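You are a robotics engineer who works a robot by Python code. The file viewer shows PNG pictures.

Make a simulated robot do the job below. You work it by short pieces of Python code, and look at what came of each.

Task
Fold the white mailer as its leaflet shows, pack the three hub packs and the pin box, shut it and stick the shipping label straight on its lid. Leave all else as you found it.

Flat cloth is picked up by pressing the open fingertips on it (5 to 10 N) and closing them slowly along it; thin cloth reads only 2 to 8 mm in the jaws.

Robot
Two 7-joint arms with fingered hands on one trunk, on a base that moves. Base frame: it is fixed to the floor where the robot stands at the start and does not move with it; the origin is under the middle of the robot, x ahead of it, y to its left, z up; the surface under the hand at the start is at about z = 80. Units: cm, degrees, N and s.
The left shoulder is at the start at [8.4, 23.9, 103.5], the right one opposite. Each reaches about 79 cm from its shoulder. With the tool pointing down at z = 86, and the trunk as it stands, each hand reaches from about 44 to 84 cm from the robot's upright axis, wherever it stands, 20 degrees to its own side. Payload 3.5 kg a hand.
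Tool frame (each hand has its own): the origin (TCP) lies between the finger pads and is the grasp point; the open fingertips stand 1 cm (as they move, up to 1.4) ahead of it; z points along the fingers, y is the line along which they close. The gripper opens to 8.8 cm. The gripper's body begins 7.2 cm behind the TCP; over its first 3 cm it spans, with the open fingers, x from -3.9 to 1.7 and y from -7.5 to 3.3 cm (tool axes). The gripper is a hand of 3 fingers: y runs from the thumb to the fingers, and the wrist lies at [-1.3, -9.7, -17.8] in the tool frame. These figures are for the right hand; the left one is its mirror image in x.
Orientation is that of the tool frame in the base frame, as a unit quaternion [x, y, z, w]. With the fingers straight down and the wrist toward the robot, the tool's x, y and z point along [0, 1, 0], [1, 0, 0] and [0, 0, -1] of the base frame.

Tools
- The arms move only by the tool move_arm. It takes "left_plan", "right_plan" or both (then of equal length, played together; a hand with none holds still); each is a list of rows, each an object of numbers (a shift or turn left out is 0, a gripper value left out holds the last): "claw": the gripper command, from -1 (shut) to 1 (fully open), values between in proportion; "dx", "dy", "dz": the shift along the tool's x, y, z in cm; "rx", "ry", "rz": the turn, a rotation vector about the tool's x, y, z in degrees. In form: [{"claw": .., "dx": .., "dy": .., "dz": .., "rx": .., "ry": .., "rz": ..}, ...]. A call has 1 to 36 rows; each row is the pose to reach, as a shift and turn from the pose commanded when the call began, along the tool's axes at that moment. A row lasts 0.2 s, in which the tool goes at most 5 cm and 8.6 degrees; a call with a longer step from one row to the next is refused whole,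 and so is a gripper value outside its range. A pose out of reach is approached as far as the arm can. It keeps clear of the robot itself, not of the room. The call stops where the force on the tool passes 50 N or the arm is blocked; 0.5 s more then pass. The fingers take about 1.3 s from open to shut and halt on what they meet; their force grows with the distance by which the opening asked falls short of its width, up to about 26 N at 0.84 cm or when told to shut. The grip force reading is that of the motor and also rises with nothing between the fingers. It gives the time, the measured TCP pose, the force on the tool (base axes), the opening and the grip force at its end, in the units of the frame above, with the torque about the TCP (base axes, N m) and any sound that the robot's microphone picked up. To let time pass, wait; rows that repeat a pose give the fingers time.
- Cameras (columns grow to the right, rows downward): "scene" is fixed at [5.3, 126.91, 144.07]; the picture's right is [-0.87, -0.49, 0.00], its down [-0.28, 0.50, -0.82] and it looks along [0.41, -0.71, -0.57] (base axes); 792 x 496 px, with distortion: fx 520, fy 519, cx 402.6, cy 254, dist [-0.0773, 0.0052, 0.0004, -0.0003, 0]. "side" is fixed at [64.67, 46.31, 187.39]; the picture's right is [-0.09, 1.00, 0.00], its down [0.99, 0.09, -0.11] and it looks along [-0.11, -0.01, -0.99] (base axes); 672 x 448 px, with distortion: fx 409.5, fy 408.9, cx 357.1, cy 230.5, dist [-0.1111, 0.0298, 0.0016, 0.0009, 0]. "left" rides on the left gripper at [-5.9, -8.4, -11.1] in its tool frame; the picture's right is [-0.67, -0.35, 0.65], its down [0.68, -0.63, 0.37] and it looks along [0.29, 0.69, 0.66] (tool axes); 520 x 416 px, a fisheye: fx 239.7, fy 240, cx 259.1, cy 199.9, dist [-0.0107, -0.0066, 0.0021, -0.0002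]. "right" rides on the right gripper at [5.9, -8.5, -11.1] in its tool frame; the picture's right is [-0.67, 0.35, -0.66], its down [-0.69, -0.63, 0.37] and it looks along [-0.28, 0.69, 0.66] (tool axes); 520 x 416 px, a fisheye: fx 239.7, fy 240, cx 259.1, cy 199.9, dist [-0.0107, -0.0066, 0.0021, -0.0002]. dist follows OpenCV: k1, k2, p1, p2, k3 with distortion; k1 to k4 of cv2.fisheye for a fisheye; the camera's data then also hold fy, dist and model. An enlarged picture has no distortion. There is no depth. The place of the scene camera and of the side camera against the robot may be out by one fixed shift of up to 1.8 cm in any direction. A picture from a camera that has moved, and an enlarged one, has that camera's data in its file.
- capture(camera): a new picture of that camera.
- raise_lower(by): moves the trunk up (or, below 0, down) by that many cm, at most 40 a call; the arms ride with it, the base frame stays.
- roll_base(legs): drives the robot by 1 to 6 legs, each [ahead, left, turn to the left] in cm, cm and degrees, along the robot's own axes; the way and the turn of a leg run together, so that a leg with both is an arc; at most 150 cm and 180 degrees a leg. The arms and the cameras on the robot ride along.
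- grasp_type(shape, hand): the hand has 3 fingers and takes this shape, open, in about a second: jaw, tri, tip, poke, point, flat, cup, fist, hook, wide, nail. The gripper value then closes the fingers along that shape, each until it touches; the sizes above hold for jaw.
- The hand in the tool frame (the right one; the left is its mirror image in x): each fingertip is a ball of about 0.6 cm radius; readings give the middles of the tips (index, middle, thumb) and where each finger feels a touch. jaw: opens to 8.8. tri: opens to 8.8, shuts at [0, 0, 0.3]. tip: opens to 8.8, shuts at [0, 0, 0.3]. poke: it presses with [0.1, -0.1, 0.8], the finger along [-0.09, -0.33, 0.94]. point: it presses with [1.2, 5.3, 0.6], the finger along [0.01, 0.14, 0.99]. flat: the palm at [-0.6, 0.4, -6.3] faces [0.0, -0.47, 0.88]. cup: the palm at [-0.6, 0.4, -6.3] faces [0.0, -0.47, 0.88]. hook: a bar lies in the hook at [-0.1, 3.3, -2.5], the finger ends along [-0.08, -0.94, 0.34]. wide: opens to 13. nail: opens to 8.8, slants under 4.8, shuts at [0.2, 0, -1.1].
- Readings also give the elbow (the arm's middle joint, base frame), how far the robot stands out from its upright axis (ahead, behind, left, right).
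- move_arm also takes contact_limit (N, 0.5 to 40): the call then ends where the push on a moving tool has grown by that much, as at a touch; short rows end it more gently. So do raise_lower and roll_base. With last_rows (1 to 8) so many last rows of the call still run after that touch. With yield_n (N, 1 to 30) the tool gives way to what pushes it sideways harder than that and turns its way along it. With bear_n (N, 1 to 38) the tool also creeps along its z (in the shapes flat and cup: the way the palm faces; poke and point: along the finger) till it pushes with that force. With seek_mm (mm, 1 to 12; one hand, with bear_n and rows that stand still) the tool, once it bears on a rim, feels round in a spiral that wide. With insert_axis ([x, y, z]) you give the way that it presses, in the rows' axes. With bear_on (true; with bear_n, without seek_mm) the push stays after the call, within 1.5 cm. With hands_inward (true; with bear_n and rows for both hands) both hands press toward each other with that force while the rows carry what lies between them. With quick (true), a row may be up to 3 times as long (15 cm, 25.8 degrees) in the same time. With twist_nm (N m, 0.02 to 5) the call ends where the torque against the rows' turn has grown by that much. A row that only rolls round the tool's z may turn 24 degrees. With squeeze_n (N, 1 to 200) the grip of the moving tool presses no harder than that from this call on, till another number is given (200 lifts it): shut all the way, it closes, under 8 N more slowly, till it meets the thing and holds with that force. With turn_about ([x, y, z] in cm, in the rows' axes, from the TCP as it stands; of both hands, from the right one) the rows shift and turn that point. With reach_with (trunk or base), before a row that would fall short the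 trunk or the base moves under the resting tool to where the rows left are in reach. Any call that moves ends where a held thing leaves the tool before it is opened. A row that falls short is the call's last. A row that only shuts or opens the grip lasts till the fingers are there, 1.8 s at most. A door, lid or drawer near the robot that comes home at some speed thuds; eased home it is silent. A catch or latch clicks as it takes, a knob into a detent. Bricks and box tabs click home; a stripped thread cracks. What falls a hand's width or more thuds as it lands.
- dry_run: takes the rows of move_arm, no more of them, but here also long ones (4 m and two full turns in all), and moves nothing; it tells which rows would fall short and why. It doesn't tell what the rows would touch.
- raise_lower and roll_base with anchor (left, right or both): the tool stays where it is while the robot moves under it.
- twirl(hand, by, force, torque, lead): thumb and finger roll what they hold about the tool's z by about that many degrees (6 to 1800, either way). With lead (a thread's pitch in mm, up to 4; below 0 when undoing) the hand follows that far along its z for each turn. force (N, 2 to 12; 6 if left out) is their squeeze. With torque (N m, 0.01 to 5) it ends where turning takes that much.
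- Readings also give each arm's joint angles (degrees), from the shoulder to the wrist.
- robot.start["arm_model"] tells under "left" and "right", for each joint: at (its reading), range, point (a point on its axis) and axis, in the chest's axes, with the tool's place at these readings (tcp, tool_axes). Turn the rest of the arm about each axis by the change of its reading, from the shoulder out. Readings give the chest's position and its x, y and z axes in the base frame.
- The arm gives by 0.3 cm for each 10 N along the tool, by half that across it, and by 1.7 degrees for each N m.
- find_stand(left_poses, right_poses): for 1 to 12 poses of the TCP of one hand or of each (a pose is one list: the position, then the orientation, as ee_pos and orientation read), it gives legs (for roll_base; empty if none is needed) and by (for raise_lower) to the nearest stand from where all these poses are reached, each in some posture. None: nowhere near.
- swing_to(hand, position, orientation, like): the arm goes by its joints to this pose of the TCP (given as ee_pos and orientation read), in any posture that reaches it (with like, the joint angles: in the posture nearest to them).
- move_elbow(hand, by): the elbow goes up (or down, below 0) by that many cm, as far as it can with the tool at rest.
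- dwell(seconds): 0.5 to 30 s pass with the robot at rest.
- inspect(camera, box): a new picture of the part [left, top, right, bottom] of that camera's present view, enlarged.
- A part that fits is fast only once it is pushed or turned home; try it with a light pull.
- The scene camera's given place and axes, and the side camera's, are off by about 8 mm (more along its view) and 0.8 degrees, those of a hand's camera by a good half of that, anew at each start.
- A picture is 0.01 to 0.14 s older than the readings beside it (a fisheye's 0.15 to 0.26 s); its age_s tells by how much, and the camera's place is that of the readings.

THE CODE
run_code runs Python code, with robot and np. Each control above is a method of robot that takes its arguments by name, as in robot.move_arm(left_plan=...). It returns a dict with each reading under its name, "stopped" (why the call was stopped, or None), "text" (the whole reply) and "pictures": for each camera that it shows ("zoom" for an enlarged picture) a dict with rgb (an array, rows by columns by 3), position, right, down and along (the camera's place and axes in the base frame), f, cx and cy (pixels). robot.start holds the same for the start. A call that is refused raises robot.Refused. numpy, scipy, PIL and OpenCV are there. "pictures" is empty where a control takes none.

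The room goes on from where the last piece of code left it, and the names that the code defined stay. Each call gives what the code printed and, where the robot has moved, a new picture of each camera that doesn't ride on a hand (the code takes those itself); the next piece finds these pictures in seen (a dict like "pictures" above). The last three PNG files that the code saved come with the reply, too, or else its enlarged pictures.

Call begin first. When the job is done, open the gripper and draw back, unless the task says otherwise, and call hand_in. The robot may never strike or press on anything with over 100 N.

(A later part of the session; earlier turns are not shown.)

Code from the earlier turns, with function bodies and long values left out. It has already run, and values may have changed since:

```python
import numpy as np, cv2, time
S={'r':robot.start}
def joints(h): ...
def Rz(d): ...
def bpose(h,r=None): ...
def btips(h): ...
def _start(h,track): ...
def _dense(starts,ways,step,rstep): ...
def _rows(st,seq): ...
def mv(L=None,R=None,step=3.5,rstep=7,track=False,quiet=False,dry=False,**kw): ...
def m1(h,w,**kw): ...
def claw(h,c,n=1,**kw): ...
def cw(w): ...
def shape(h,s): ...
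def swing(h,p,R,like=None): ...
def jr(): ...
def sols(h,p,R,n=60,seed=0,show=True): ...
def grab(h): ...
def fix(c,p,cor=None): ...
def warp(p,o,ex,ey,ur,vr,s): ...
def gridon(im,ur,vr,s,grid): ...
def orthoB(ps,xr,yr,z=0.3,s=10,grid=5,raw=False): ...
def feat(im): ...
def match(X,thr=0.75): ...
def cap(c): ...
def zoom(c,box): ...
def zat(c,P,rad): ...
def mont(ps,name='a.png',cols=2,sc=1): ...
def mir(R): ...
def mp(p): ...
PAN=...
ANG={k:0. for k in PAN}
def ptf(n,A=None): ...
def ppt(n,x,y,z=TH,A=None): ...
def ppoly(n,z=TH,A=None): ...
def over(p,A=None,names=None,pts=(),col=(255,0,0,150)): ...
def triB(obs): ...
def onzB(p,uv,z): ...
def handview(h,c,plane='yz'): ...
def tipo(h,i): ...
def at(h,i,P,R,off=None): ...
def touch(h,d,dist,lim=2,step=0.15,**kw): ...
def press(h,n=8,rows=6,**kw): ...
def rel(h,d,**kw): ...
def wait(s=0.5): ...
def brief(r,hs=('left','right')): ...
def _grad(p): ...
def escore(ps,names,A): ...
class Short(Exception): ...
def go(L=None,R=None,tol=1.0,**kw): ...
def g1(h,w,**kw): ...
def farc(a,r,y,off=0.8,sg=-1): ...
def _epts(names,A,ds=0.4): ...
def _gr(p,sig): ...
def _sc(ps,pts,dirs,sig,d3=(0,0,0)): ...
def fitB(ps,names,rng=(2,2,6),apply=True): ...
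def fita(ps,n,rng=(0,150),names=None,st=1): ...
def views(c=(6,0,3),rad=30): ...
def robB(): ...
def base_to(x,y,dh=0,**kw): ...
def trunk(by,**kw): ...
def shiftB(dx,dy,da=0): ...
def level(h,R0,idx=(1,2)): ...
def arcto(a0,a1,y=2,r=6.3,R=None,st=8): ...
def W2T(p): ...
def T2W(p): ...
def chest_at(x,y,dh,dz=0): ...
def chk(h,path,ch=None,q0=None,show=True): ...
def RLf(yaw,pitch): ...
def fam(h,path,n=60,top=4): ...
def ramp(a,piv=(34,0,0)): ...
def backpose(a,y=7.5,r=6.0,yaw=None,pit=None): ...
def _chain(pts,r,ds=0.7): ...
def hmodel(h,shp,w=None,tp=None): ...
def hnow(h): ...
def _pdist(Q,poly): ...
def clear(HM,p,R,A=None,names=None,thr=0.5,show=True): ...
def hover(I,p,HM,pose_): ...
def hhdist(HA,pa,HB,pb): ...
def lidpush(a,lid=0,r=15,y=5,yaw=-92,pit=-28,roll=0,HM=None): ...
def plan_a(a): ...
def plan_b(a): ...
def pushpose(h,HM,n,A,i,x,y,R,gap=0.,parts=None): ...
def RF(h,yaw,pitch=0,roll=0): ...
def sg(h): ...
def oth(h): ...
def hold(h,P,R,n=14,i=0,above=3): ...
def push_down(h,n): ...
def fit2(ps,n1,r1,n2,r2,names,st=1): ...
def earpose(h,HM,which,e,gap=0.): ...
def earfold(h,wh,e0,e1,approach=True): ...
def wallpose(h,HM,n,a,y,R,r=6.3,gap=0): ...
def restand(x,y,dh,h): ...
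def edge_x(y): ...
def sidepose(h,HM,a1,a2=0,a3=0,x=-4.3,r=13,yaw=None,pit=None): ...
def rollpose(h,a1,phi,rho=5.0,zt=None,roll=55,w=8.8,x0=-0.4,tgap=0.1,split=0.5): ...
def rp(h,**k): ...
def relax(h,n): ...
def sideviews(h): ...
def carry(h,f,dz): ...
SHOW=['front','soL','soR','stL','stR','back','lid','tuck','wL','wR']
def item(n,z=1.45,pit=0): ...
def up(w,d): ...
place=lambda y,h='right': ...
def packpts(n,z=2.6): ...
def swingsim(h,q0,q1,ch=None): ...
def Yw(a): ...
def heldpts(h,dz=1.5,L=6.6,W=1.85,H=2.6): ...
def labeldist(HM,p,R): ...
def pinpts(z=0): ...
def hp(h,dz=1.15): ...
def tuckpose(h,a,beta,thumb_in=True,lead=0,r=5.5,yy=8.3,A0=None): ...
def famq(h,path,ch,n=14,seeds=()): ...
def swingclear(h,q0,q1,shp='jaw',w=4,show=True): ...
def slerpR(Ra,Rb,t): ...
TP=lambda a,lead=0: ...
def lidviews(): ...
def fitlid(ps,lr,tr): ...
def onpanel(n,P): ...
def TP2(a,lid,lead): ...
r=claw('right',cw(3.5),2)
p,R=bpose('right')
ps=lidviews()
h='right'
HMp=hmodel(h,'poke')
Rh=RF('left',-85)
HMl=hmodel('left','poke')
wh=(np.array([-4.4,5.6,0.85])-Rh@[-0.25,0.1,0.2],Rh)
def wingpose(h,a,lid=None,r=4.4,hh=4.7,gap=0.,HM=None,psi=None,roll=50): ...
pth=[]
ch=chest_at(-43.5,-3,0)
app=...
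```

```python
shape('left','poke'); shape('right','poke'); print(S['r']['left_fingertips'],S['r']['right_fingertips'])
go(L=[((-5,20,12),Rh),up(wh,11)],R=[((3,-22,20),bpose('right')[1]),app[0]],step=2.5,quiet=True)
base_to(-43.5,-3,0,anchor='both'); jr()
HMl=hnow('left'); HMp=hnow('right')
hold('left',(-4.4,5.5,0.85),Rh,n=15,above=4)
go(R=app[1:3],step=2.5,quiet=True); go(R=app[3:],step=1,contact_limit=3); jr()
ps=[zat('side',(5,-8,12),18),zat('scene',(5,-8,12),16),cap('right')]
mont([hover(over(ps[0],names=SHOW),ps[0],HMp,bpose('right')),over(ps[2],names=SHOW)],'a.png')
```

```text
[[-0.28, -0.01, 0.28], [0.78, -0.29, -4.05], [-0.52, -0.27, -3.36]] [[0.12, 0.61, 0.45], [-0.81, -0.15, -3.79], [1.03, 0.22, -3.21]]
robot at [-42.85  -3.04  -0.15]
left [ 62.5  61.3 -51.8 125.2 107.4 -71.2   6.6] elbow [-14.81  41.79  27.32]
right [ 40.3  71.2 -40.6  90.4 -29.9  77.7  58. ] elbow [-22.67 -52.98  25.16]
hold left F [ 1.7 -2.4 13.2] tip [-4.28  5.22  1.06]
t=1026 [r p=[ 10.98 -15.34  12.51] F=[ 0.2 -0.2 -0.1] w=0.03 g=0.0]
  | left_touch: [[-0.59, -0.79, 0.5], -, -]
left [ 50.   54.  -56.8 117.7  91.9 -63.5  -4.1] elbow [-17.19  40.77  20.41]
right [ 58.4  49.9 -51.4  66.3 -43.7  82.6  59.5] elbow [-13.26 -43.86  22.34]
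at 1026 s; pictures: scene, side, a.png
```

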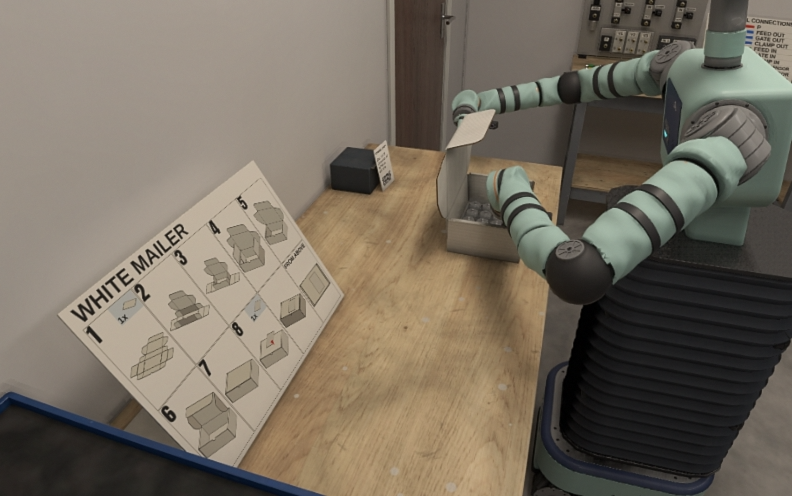

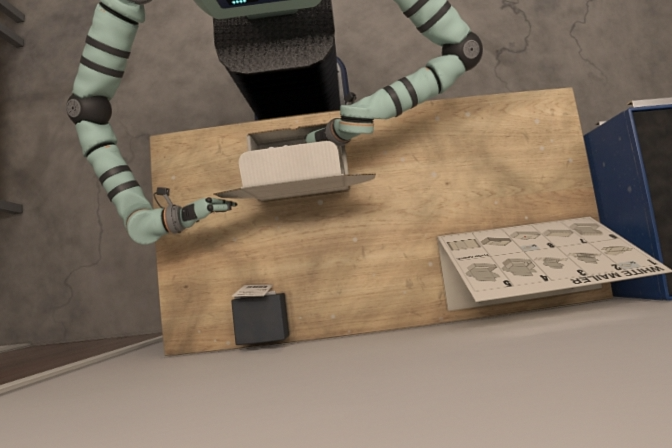

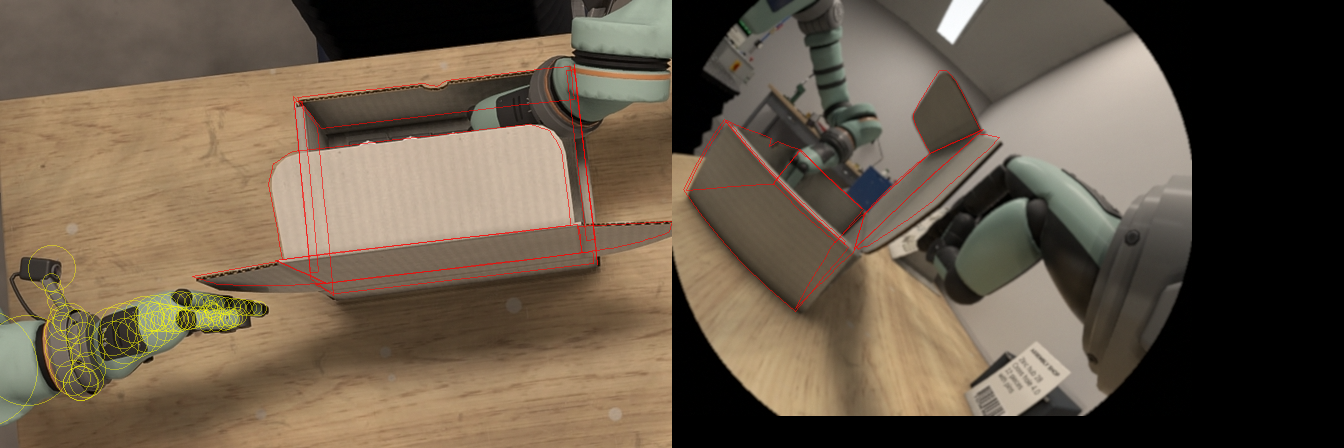

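```python
print(S['r']['right_fingertips'])
def WP(h,a,lid,**k): return wingpose(h,a,lid,HM=hnow(h),**k)[0]
for a_,l_ in ((10,3),(25,6),(40,8),(55,8)):
    go(R=[WP('right',a_,l_)],step=0.6,track=True)
def wviews(h): return [zat('side',(5,sg(h)*5,13),17),cap(h),cap(oth(h))]
def fitw(ps,n,lr,wr):
    fita(ps,'lid',lr,names=['lid','tuck']); fita(ps,n,wr); print({k:ANG[k] for k in('back','lid','tuck','wL','wR')})
ps=wviews('right'); fitw(ps,'wR',(-10,25),(20,80)); I1=[over(ps[0],names=SHOW),over(ps[1],names=SHOW)]
for a_,l_ in ((70,6),(85,4),(95,2)):
    go(R=[WP('right',a_,l_)],step=0.6,track=True)
ps=wviews('right'); fitw(ps,'wR',(-10,25),(60,115))
mont(I1+[over(ps[0],names=SHOW),over(ps[1],names=SHOW)],'a.png')
```

```text
[[0.23, 0.15, 0.29], [-0.75, -0.34, -3.89], [0.51, -0.22, -3.42]]
t=1027 [r p=[  8.6  -15.4   12.52] F=[ 1.   0.1 -0.9] w=0.03 g=0.1]
  | left_touch: [[-0.64, -0.72, 0.49], -, -] | right_touch: [[0.78, 0.62, -1.19], -, -]
t=1029 [r p=[  7.16 -15.3   12.57] F=[ 0.9 -0.9 -0.6] w=0.03 g=0.1]
  | left_touch: [[-0.59, -0.85, 0.43], -, -] | right_touch: [[0.61, 0.02, 0.37], -, -]
t=1030 [r p=[  5.96 -14.92  12.54] F=[ 2.2 -3.  -0.3] w=0.03 g=0.1]
  | left_touch: [[-0.62, -0.84, 0.53], -, -] | right_touch: [[0.58, 0.21, 0.77], -, -]
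t=1031 [r p=[  5.1  -14.26  12.38] F=[ 3.2 -3.4  1.5] w=0.03 g=0.0]
  | left_touch: [[-0.66, -0.69, 0.48], [0.9, 3.18, -2.06], -] | right_touch: [[0.36, 0.16, 0.91], -, -]
{'back': 85.0, 'lid': 18.0, 'tuck': 75.0, 'wL': -1.0, 'wR': 41.0}
t=1032 [r p=[  4.6  -13.28  12.55] F=[ 2.4 -4.   0. ] w=0.03 g=0.1]
  | left_touch: [[-0.62, -0.76, 0.53], [0.87, 3.18, -2.13], -] | right_touch: [[0.37, 0.26, 0.82], -, -]
t=1032 [r p=[  4.41 -12.24  12.56] F=[ 0.6 -4.3 -1.5] w=0.03 g=0.0]
  | left_touch: [[-0.64, -0.63, 0.52], [0.8, 3.27, -2.09], -] | right_touch: [[0.39, 0.26, 0.89], -, -]
t=1033 [r p=[  4.35 -11.5   12.75] F=[ 0.8 -3.2 -0.9] w=0.03 g=0.0]
  | left_touch: [[-0.59, -0.76, 0.51], [0.97, 3.29, -2.09], -] | right_touch: [[0.44, 0.36, 0.87], -, -]
{'back': 85.0, 'lid': 11.0, 'tuck': 75.0, 'wL': -1.0, 'wR': 85.0}
at 1033 s; pictures: scene, side, a.png
```

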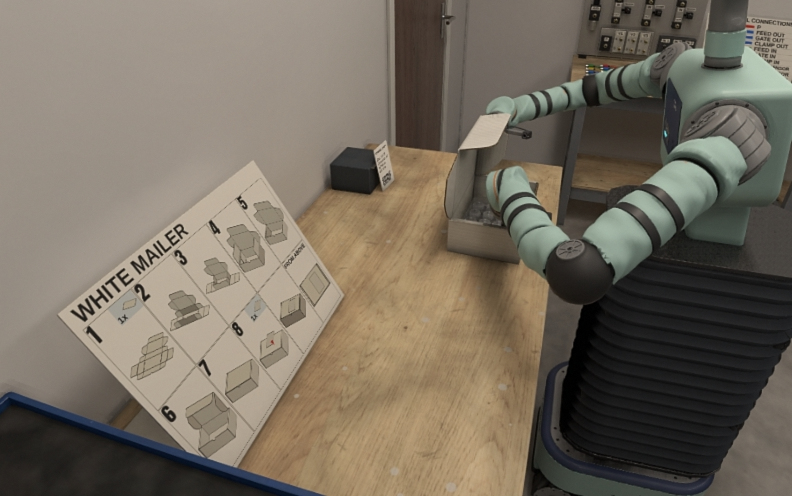

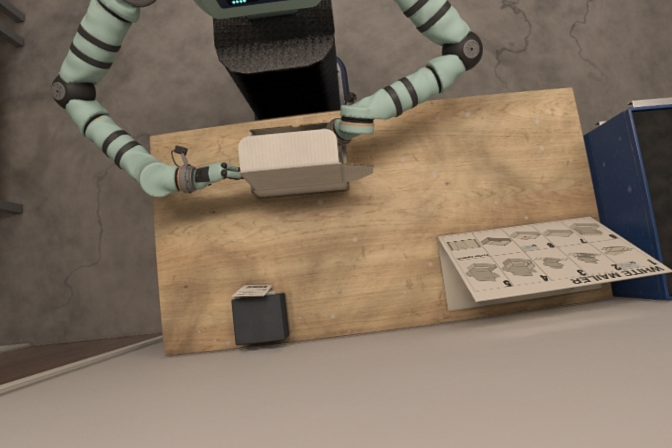

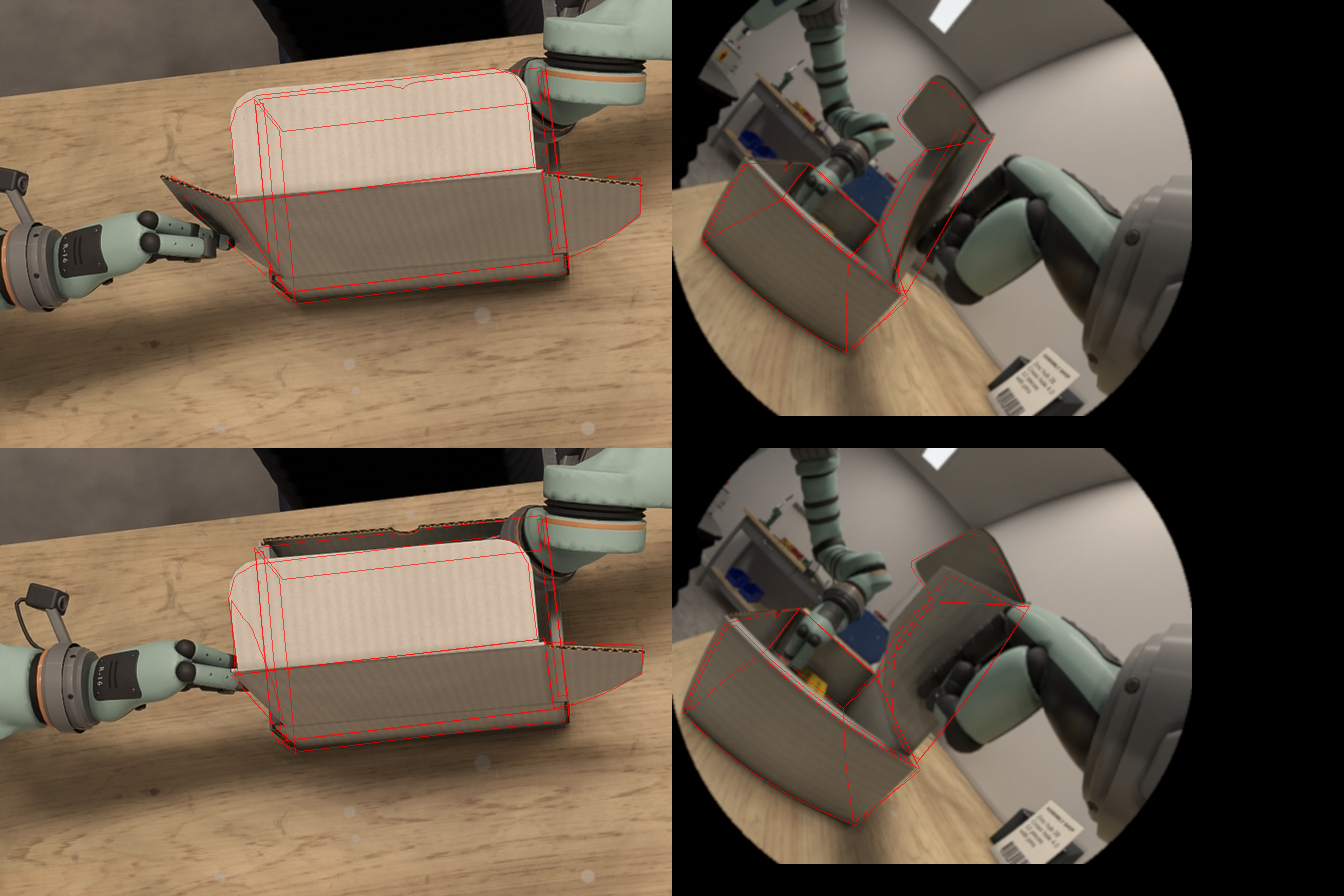

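```python
def refit(ps,w=None,wr=None,B=True,lr=(-12,20)):
    if B: fitB(ps,['front','soL','soR','stL','stR'],rng=(0.8,0.8,3))
    fit2(ps,'back',(83,92),'lid',lr,['back','lid','tuck','wL' if w!='wL' else 'wR'])
    fita(ps,'tuck',(ANG['tuck']-8,ANG['tuck']+8))
    if w: fita(ps,w,wr)
    print({k:ANG[k] for k in('back','lid','tuck','wL','wR')})
def wviews(h): return [zat('side',(4,sg(h)*3,13),18),cap(h),cap(oth(h)),zat('scene',(4,0,13),17)]
ps=wviews('right'); refit(ps,'wR',(75,110)); print(onpanel('wR',btips('right')[0])-[15.4,-10.65,0])
for a_,l_ in ((102,ANG['lid']-3),(112,ANG['lid']-7),(120,ANG['lid']-10)):
    go(R=[WP('right',a_,l_)],step=0.5,track=True)
ps=wviews('right'); refit(ps,'wR',(95,135)); print(onpanel('wR',btips('right')[0])-[15.4,-10.65,0])
mont([over(p,names=SHOW) for p in ps],'a.png')
```

```text
blank moved by [-0.3   0.29 -2.02] now [36.77 29.65 80.  ] 10.83
{'back': 90.0, 'lid': 2.0, 'tuck': 74.0, 'wL': -1.0, 'wR': 95.0}
[ 4.91 -2.49 -0.57]
t=1034 [r p=[  3.42 -11.15  12.72] F=[ 0.8 -1.3 -0.1] w=0.03 g=0.1]
  | left_touch: [[-0.57, -0.83, 0.43], -, -] | right_touch: [[0.38, 0.54, 1.03], -, -]
t=1036 [r p=[  3.83 -10.38  12.98] F=[-0.4 -2.9 -2. ] w=0.03 g=0.3]
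  | left_touch: [[-0.6, -0.73, 0.5], [0.84, 3.23, -2.1], -] | right_touch: [[0.52, 0.13, 0.88], [-1.16, 3.18, -1.98], -]
t=1036 [r p=[ 4.34 -9.42 13.04] F=[-0.5 -3.5 -0.7] w=0.03 g=0.1]
  | left_touch: [[-0.58, -0.86, 0.49], [0.92, 3.33, -1.96], -] | right_touch: [-, [-1.17, 3.15, -2.04], -]
blank moved by [0.31 0.22 2.03] now [37.03 29.93 80.  ] 12.86
{'back': 90.0, 'lid': -1.0, 'tuck': 74.0, 'wL': -1.0, 'wR': 117.0}
[ 4.8  -4.26 -0.86]
at 1036 s; pictures: scene, side, a.png
```

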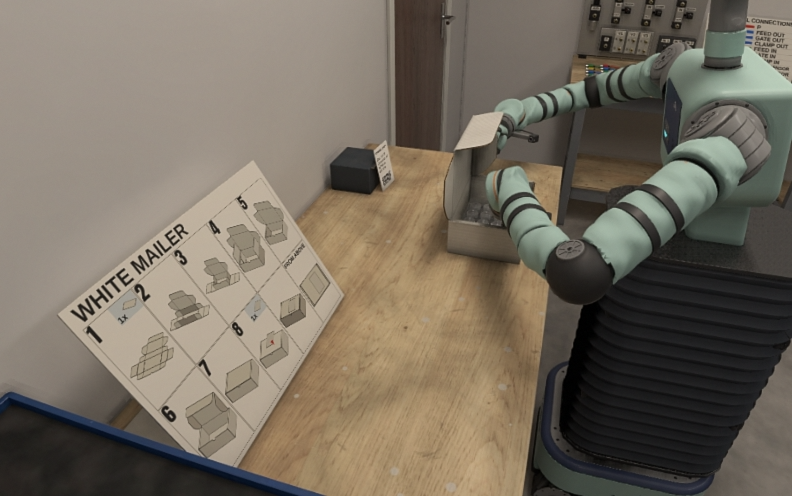

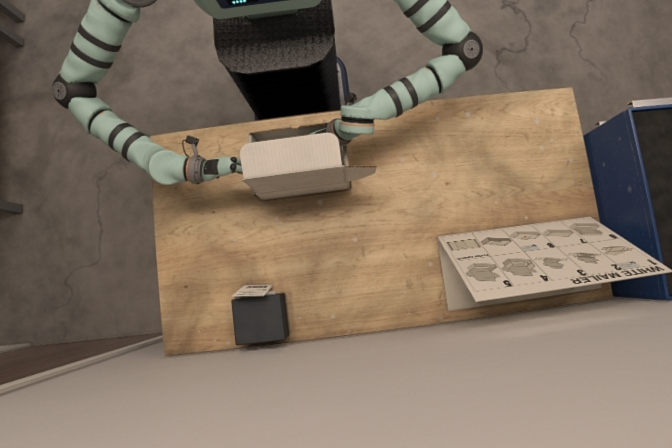

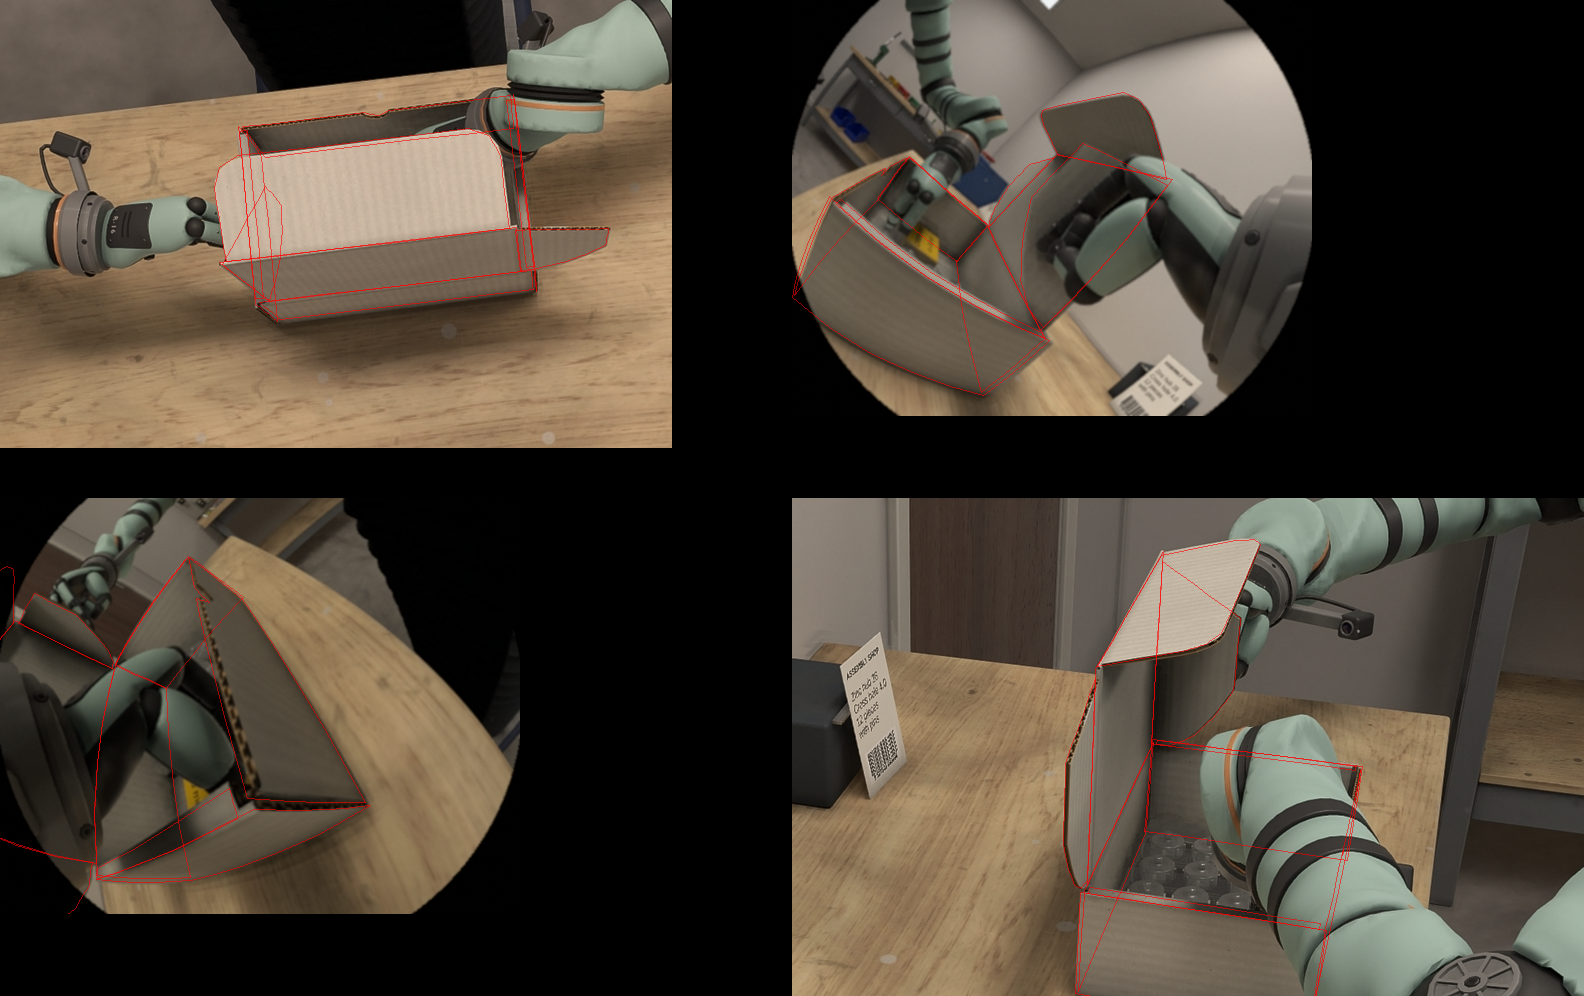

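```python
p,R=bpose('right'); n_=ptf('wR')[0][:,2]
go(R=[(p+n_*0.8,R)],step=0.3)
ps=wviews('right'); refit(ps,'wR',(110,135))
held=ANG['wR']
go(R=[WP('right',105,0,gap=0.3),WP('right',85,0,gap=0.3),WP('right',80,0,gap=2.5)],step=0.6)
ps=wviews('right'); refit(ps,'wR',(70,105))
mont([over(p,names=SHOW) for p in ps],'a.png')
```

```text
t=1038 [r p=[ 4.09 -9.2  13.15] F=[-0.7 -3.7  0.5] w=0.03 g=0.2]
  | left_touch: [[-0.61, -0.75, 0.51], [0.99, 3.39, -1.98], -] | right_touch: [-, [-1.24, 3.18, -2.0], -]
blank moved by [-0.01  0.12  1.15] now [36.99 30.04 80.  ] 14.01
{'back': 88.0, 'lid': 0.0, 'tuck': 72.0, 'wL': -1.0, 'wR': 124.0}
t=1040 [r p=[  4.56 -14.6   12.72] F=[ 0.3 -1.2  1.3] w=0.03 g=0.1]
  | left_touch: [[-0.62, -0.74, 0.53], -, -]
blank moved by [ 0.12 -0.02 -0.48] now [37.11 30.05 80.  ] 13.53
{'back': 89.0, 'lid': 0.0, 'tuck': 74.0, 'wL': -1.0, 'wR': 81.0}
at 1040 s; pictures: scene, side, a.png
```

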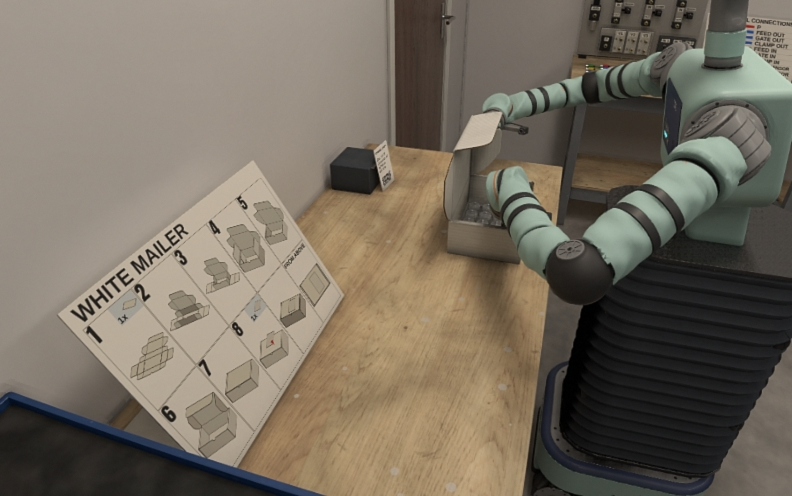

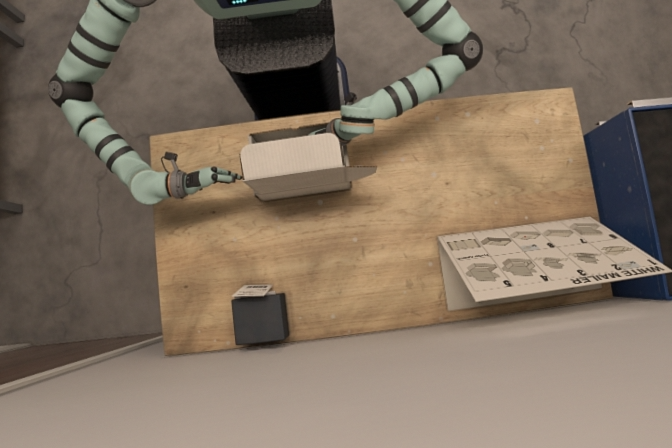

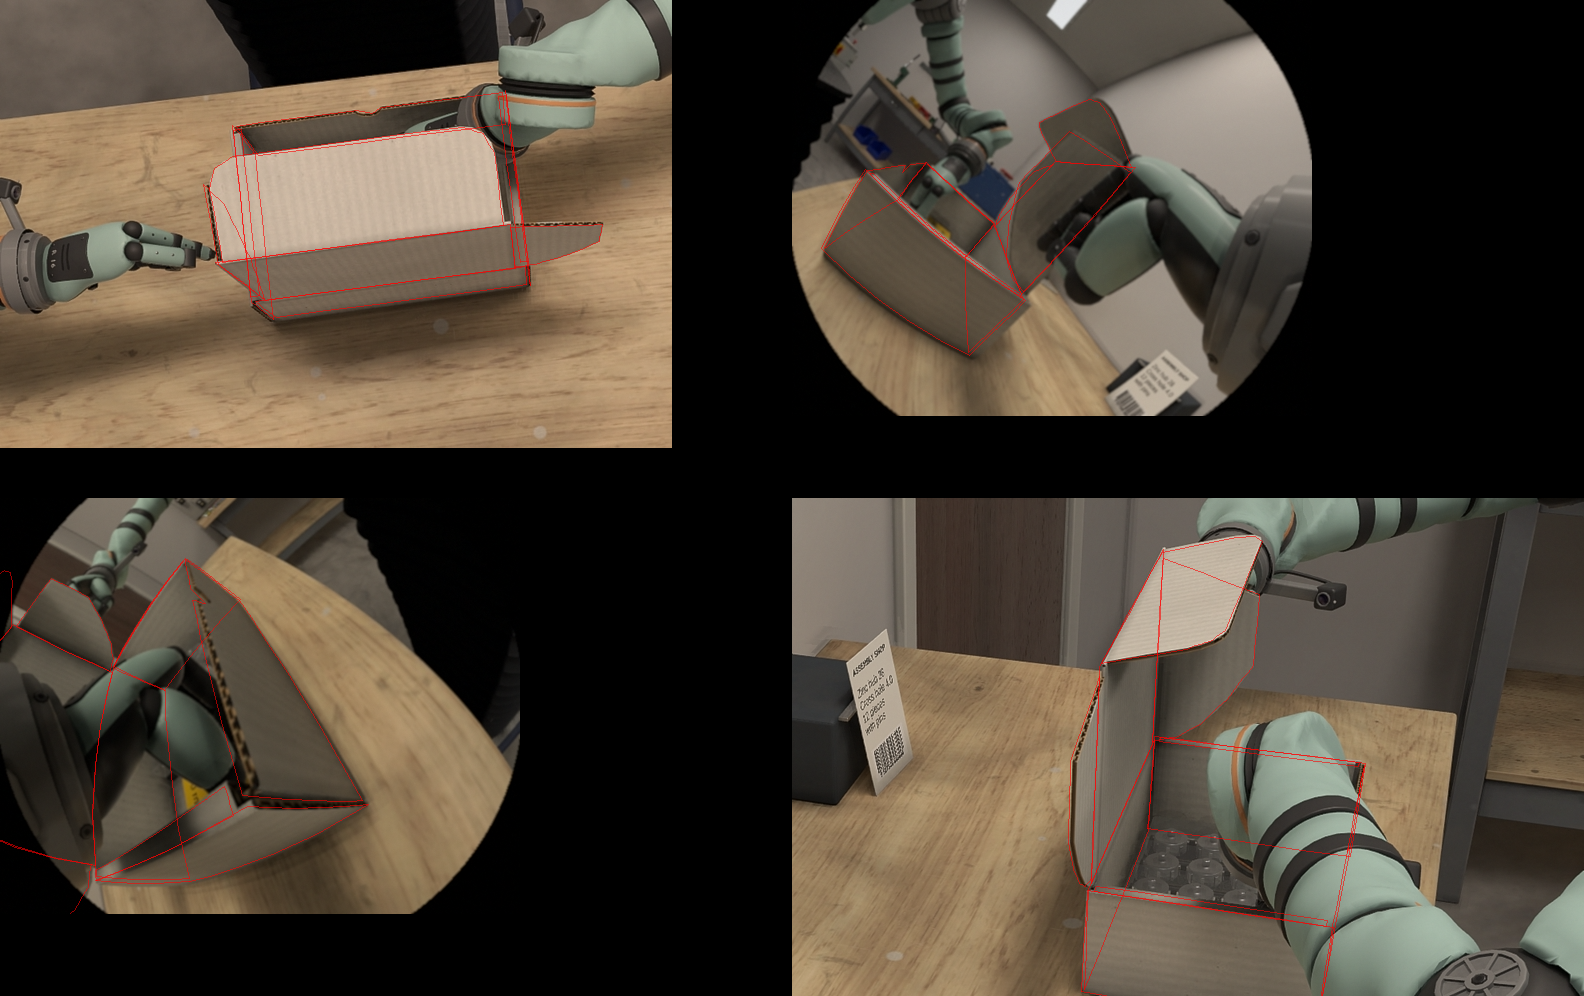

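```python
go(R=[WP('right',85,0),WP('right',100,-1),WP('right',115,-2),WP('right',126,-3)],step=0.6)
p,R=bpose('right'); n_=ptf('wR',{**ANG,'wR':128})[0][:,2]
go(R=[(p+n_*0.7,R)],step=0.3)
ps=wviews('right'); refit(ps,'wR',(115,142)); I1=over(ps[3],names=SHOW)
go(R=[WP('right',115,-1),WP('right',100,0),WP('right',88,0,gap=0.1),WP('right',80,0,gap=0.5)],step=0.2,quiet=True); go(R=[WP('right',80,0,gap=2.5)],step=1)
ps=wviews('right'); refit(ps,'wR',(70,105))
mont([over(ps[0],names=SHOW),I1],'a.png')
```

```text
t=1043 [r p=[ 4.27 -9.06 13.  ] F=[-0.4 -3.5 -0.7] w=0.03 g=0.1]
  | left_touch: [[-0.58, -0.7, 0.54], [0.83, 3.21, -2.03], -] | right_touch: [-, [-1.3, 3.17, -2.01], -]
t=1044 [r p=[ 4.65 -8.38 12.98] F=[-1.  -3.4  0.8] w=0.03 g=0.1]
  | left_touch: [[-0.63, -0.73, 0.57], [0.91, 3.2, -2.06], -] | right_touch: [-, [-1.33, 3.11, -2.1], -]
blank moved by [0.32 0.06 1.28] now [37.41 30.19 80.  ] 14.81
{'back': 90.0, 'lid': -4.0, 'tuck': 73.0, 'wL': -1.0, 'wR': 134.0}
t=1051 [r p=[  4.15 -14.85  12.55] F=[-0.2  0.1 -0.1] w=0.03 g=0.1]
  | left_touch: [[-0.6, -0.71, 0.51], [0.89, 3.34, -2.01], -]
blank moved by [-0.13  0.02  0.52] now [37.28 30.18 80.  ] 15.33
{'back': 89.0, 'lid': -1.0, 'tuck': 75.0, 'wL': -1.0, 'wR': 94.0}
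at 1051 s; pictures: scene, side, a.png
```

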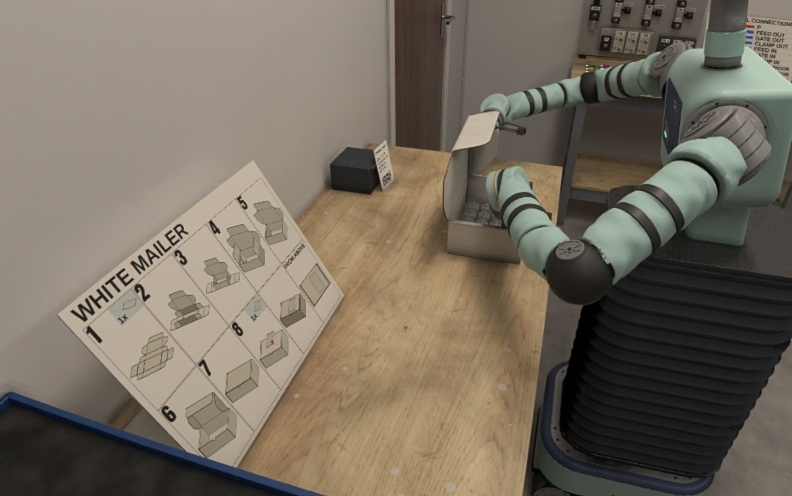

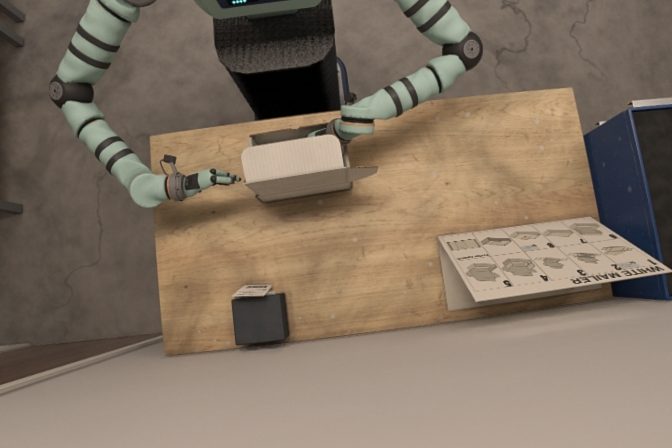

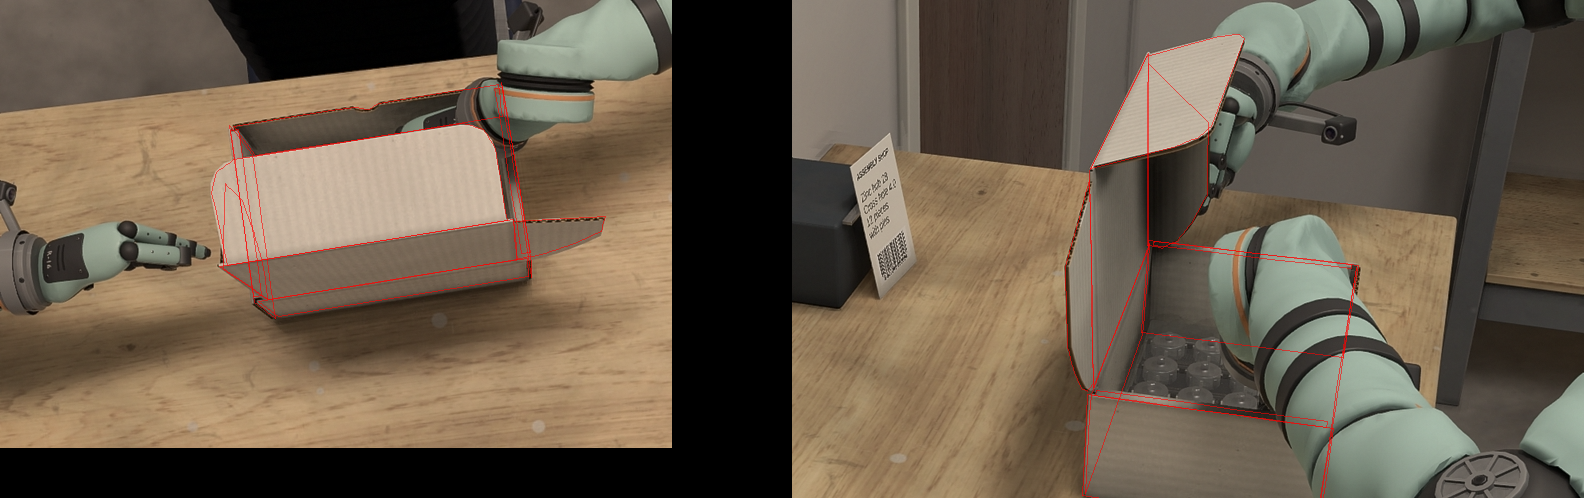

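```python
p,R=bpose('left'); go(L=[(p+[0,0,1.5],R)],step=0.5,quiet=True); go(L=[((-4.2,5.5,11),Rh),((-4,20,13),Rh)],step=2,quiet=True)
go(R=[((2,-21,15),bpose('right')[1])],quiet=True)
ps=wviews('right'); refit(ps,'wR',(85,105)); jr(); print(robB())
Rr=RF('right',-55); whr=(np.array([-3.4,5.4,0.85])-Rr@[0.25,0.1,0.2],Rr)
for lid in (0,15): clear(hnow('right'),*whr,{**ANG,'lid':lid},thr=4)
pr=[((-3,-21,15),RF('right',-80,0,-25)),((-6,-15,13),RF('right',-70)),((-6,-5,11),Rr),up(whr,10),whr]
chk('right',pr)
for w_ in pr: clear(hnow('right'),np.array(w_[0],float),w_[1],thr=4)
pthL=[wingpose('left',a_)[0] for a_ in (0,30,70,110,128)]
appL=[((0,23,15),RF('left',-88,0,-25)),((3,24,16),RF('left',-88,0,-50)),((9,23,14),pthL[0][1]),(pthL[0][0]+[1.2,6,0.5],pthL[0][1]),(pthL[0][0]+[1.0,0,0],pthL[0][1])]
print(); chk('left',appL+pthL,chest_at(-43.5,3,0)); print(hhdist(hnow('right'),whr,hnow('left'),pthL[-1]))
mont([over(ps[0],names=SHOW),over(ps[3],names=SHOW)],'a.png')
```

```text
blank moved by [ 0.12 -0.19 -0.33] now [37.44 30.03 80.  ] 14.99
{'back': 90.0, 'lid': -2.0, 'tuck': 75.0, 'wL': -1.0, 'wR': 94.0}
left [ 43.9  87.1 -37.1 124.3 129.9 -66.4 -24.2] elbow [-24.6   49.97  33.05]
right [ 41.6  68.8 -42.3  95.2 -32.9  66.5  64.8] elbow [-24.71 -51.8   24.17]
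[-43.41  -1.91  -2.29]
    base:index -0.2, front:thumb 0.8, feL:index 3.1, beL:middle 3.9, soL:index 3.4, stL:index 2.8, siL:index 2.7, table:index 0.1
    base:index -0.2, front:thumb 0.8, tuck:wrist 1.0, feL:index 3.1, beL:middle 3.9, soL:index 3.4, stL:index 2.8, siL:index 2.7, table:index 0.1
  e=0.0 mg=28 [ 54.  85. -55. 116. -47.  48.  97.] elbow [-26. -54.  33.] wrist [ -3. -37.  27.]
  e=0.0 mg=3 [  74.   75.  -67.  133. -110.   54.  169.] elbow [-19. -51.  34.] wrist [ -8. -25.  31.]
  e=0.8 mg=3 [  50.   35.  -40.  130. -161.  104.  169.] elbow [-16. -39.  15.] wrist [-10. -14.  29.]
  e=2.3 mg=3 [  61.   19.  -47.  110. -161.  100.  169.] elbow [-12. -30.  17.] wrist [-5. -4. 29.]
  e=2.6 mg=3 [  51.   19.  -53.  103. -161.   83.  169.] elbow [-16. -31.  12.] wrist [-5. -5. 19.]
    
    
    front:index 2.5
    tuck:ring 3.1
    base:index -0.2, front:thumb 0.8, feL:index 3.1, beL:middle 3.9, soL:index 3.4, stL:index 2.8, siL:index 2.7, table:index 0.1

  e=0.0 mg=12 [ 41.  73. -32. 106. 152. -70. -48.] elbow [-24.  54.  27.] wrist [ 1. 39. 27.]
  e=0.0 mg=3 [ 30.  47.  -6.  88. 161. -94. -45.] elbow [-24.  47.  15.] wrist [ 4. 44. 20.]
  e=0.0 mg=3 [  45.   36.   -5.   63.  161. -114.  -41.] elbow [-17.  41.  15.] wrist [12. 43. 18.]
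  e=0.0 mg=5 [  48.   34.   -6.   59.  159. -114.  -43.] elbow [-16.  40.  16.] wrist [13. 41. 17.]
  e=0.0 mg=14 [  47.   28.   -7.   65.  150. -105.  -45.] elbow [-16.  37.  14.] wrist [13. 35. 17.]
  e=0.0 mg=15 [  45.   28.   -7.   69.  149. -104.  -44.] elbow [-17.  38.  13.] wrist [12. 35. 17.]
  e=0.0 mg=19 [ 38.  29.  -5.  81. 145. -97. -42.] elbow [-20.  39.  11.] wrist [ 8. 35. 17.]
  e=0.0 mg=28 [ 31.  27.  -5.  92. 136. -88. -40.] elbow [-23.  39.   9.] wrist [ 4. 33. 17.]
  e=0.0 mg=38 [ 29.  23.  -6.  98. 126. -81. -38.] elbow [-24.  37.   8.] wrist [ 2. 30. 17.]
  e=0.0 mg=42 [ 29.  21.  -6.  99. 122. -78. -38.] elbow [-24.  36.   7.] wrist [ 2. 29. 17.]
(5.7, np.str_('middle'), np.str_('index'))
at 1057 s; pictures: scene, side, a.png
```

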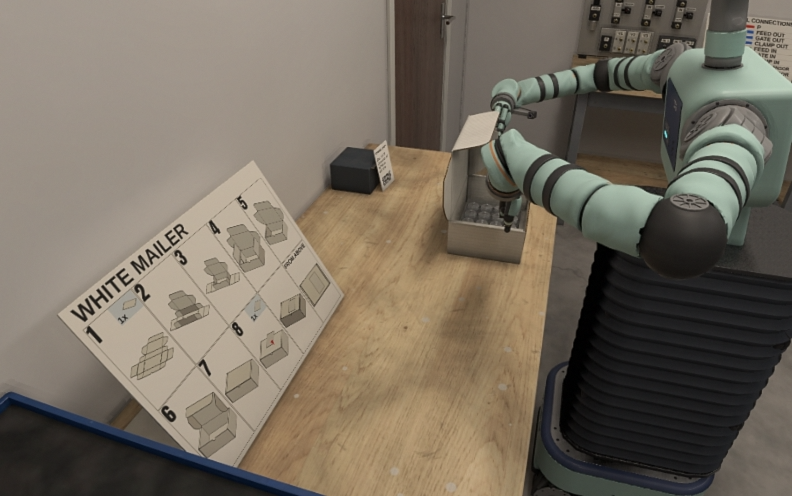

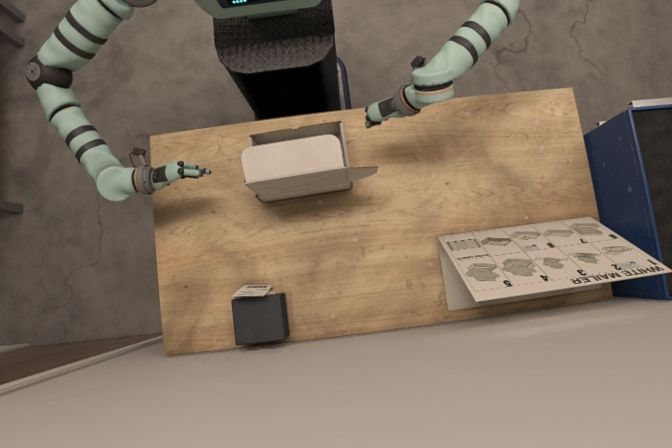

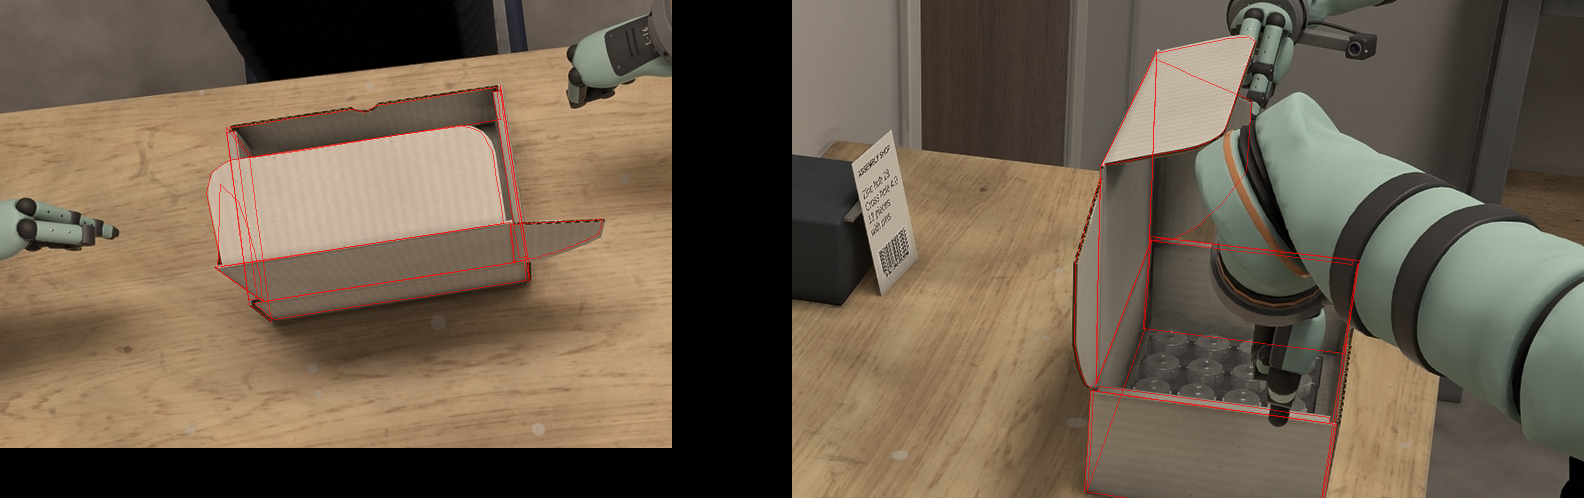

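```python
go(L=[((-2,32,18),Rh)],R=[((0,-32,19),bpose('right')[1])],quiet=True)
base_to(-44,2,0,anchor='both'); jr()
tR=((-2,-30,18),RF('right',-55)); qR=chk('right',[tR],q0=[70,75,-55,115,110,-65,10])[-1][2]
tL=((2,32,18),RF('left',-88,0,-50)); qL=chk('left',[tL],q0=[41,70,-42,90,-30,78,57])[-1][2]
cR_=swingclear('right',joints('right'),qR,'poke'); cL_=swingclear('left',joints('left'),qL,'poke')
chk('right',[tR]+pr[1:],q0=qR); print(); chk('left',[tL]+appL[2:]+pthL,q0=qL);
```

```text
robot at [-44.19   2.2    0.41]
left [ 46.7  89.7 -32.5 109.7 147.4 -82.7 -33.2] elbow [-27.79  54.64  34.94]
right [ 33.5  84.2 -36.1  79.9 -33.3  99.   47.5] elbow [-28.12 -50.31  30.18]
  e=0.0 mg=24 [ 51. 107. -47. 120. 136. -52. -21.] elbow [-32. -51.  42.] wrist [ -7. -39.  36.]
  e=0.0 mg=65 [ 42.  77. -42.  79. -37.  96.  51.] elbow [-25.  53.  28.] wrist [ 3. 52. 22.]
swing clr (np.float64(17.145940438477886), 'tuck', 'index', np.float64(1.0)) box of path [ -2. -35.  18.] [ 16. -30.  30.]
swing clr (np.float64(13.041152349514569), 'wL', 'index', np.float64(0.92)) box of path [-2. 31. 17.] [20. 39. 29.]
  e=0.0 mg=24 [ 51. 107. -47. 120. 136. -52. -21.] elbow [-32. -51.  42.] wrist [ -7. -39.  36.]
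  e=0.0 mg=11 [ 58.  83. -52. 133. 106. -57.   7.] elbow [-23. -49.  33.] wrist [ -8. -25.  31.]
  e=0.0 mg=8 [ 67.  61. -61. 136.  77. -73.  58.] elbow [-15. -42.  28.] wrist [-11. -14.  29.]
  e=0.0 mg=23 [ 75.  40. -66. 121.  76. -80.  65.] elbow [ -9. -32.  26.] wrist [-8. -3. 29.]
  e=0.0 mg=30 [ 63.  36. -71. 114.  59. -71.  58.] elbow [-11. -32.  20.] wrist [-8. -3. 19.]

  e=0.0 mg=65 [ 42.  77. -42.  79. -37.  96.  51.] elbow [-25.  53.  28.] wrist [ 3. 52. 22.]
  e=0.0 mg=59 [ 57.  56. -50.  61. -47.  98.  52.] elbow [-16.  46.  24.] wrist [12. 43. 18.]
  e=0.0 mg=55 [ 59.  52. -51.  57. -48.  98.  51.] elbow [-15.  44.  23.] wrist [13. 41. 17.]
  e=0.0 mg=61 [ 59.  48. -50.  63. -46.  86.  58.] elbow [-14.  43.  22.] wrist [13. 35. 17.]
  e=0.0 mg=65 [ 57.  50. -50.  67. -45.  84.  59.] elbow [-15.  44.  22.] wrist [12. 35. 17.]
  e=0.0 mg=65 [ 51.  55. -47.  79. -42.  73.  65.] elbow [-18.  46.  21.] wrist [ 8. 35. 17.]
  e=0.0 mg=53 [ 46.  57. -45.  91. -39.  59.  71.] elbow [-20.  48.  21.] wrist [ 4. 33. 17.]
  e=0.0 mg=46 [ 45.  56. -45.  98. -38.  46.  77.] elbow [-20.  47.  20.] wrist [ 2. 30. 17.]
  e=0.0 mg=45 [ 45.  55. -46.  99. -38.  42.  79.] elbow [-20.  47.  20.] wrist [ 2. 29. 17.]
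at 1060 s; pictures: scene, side
```

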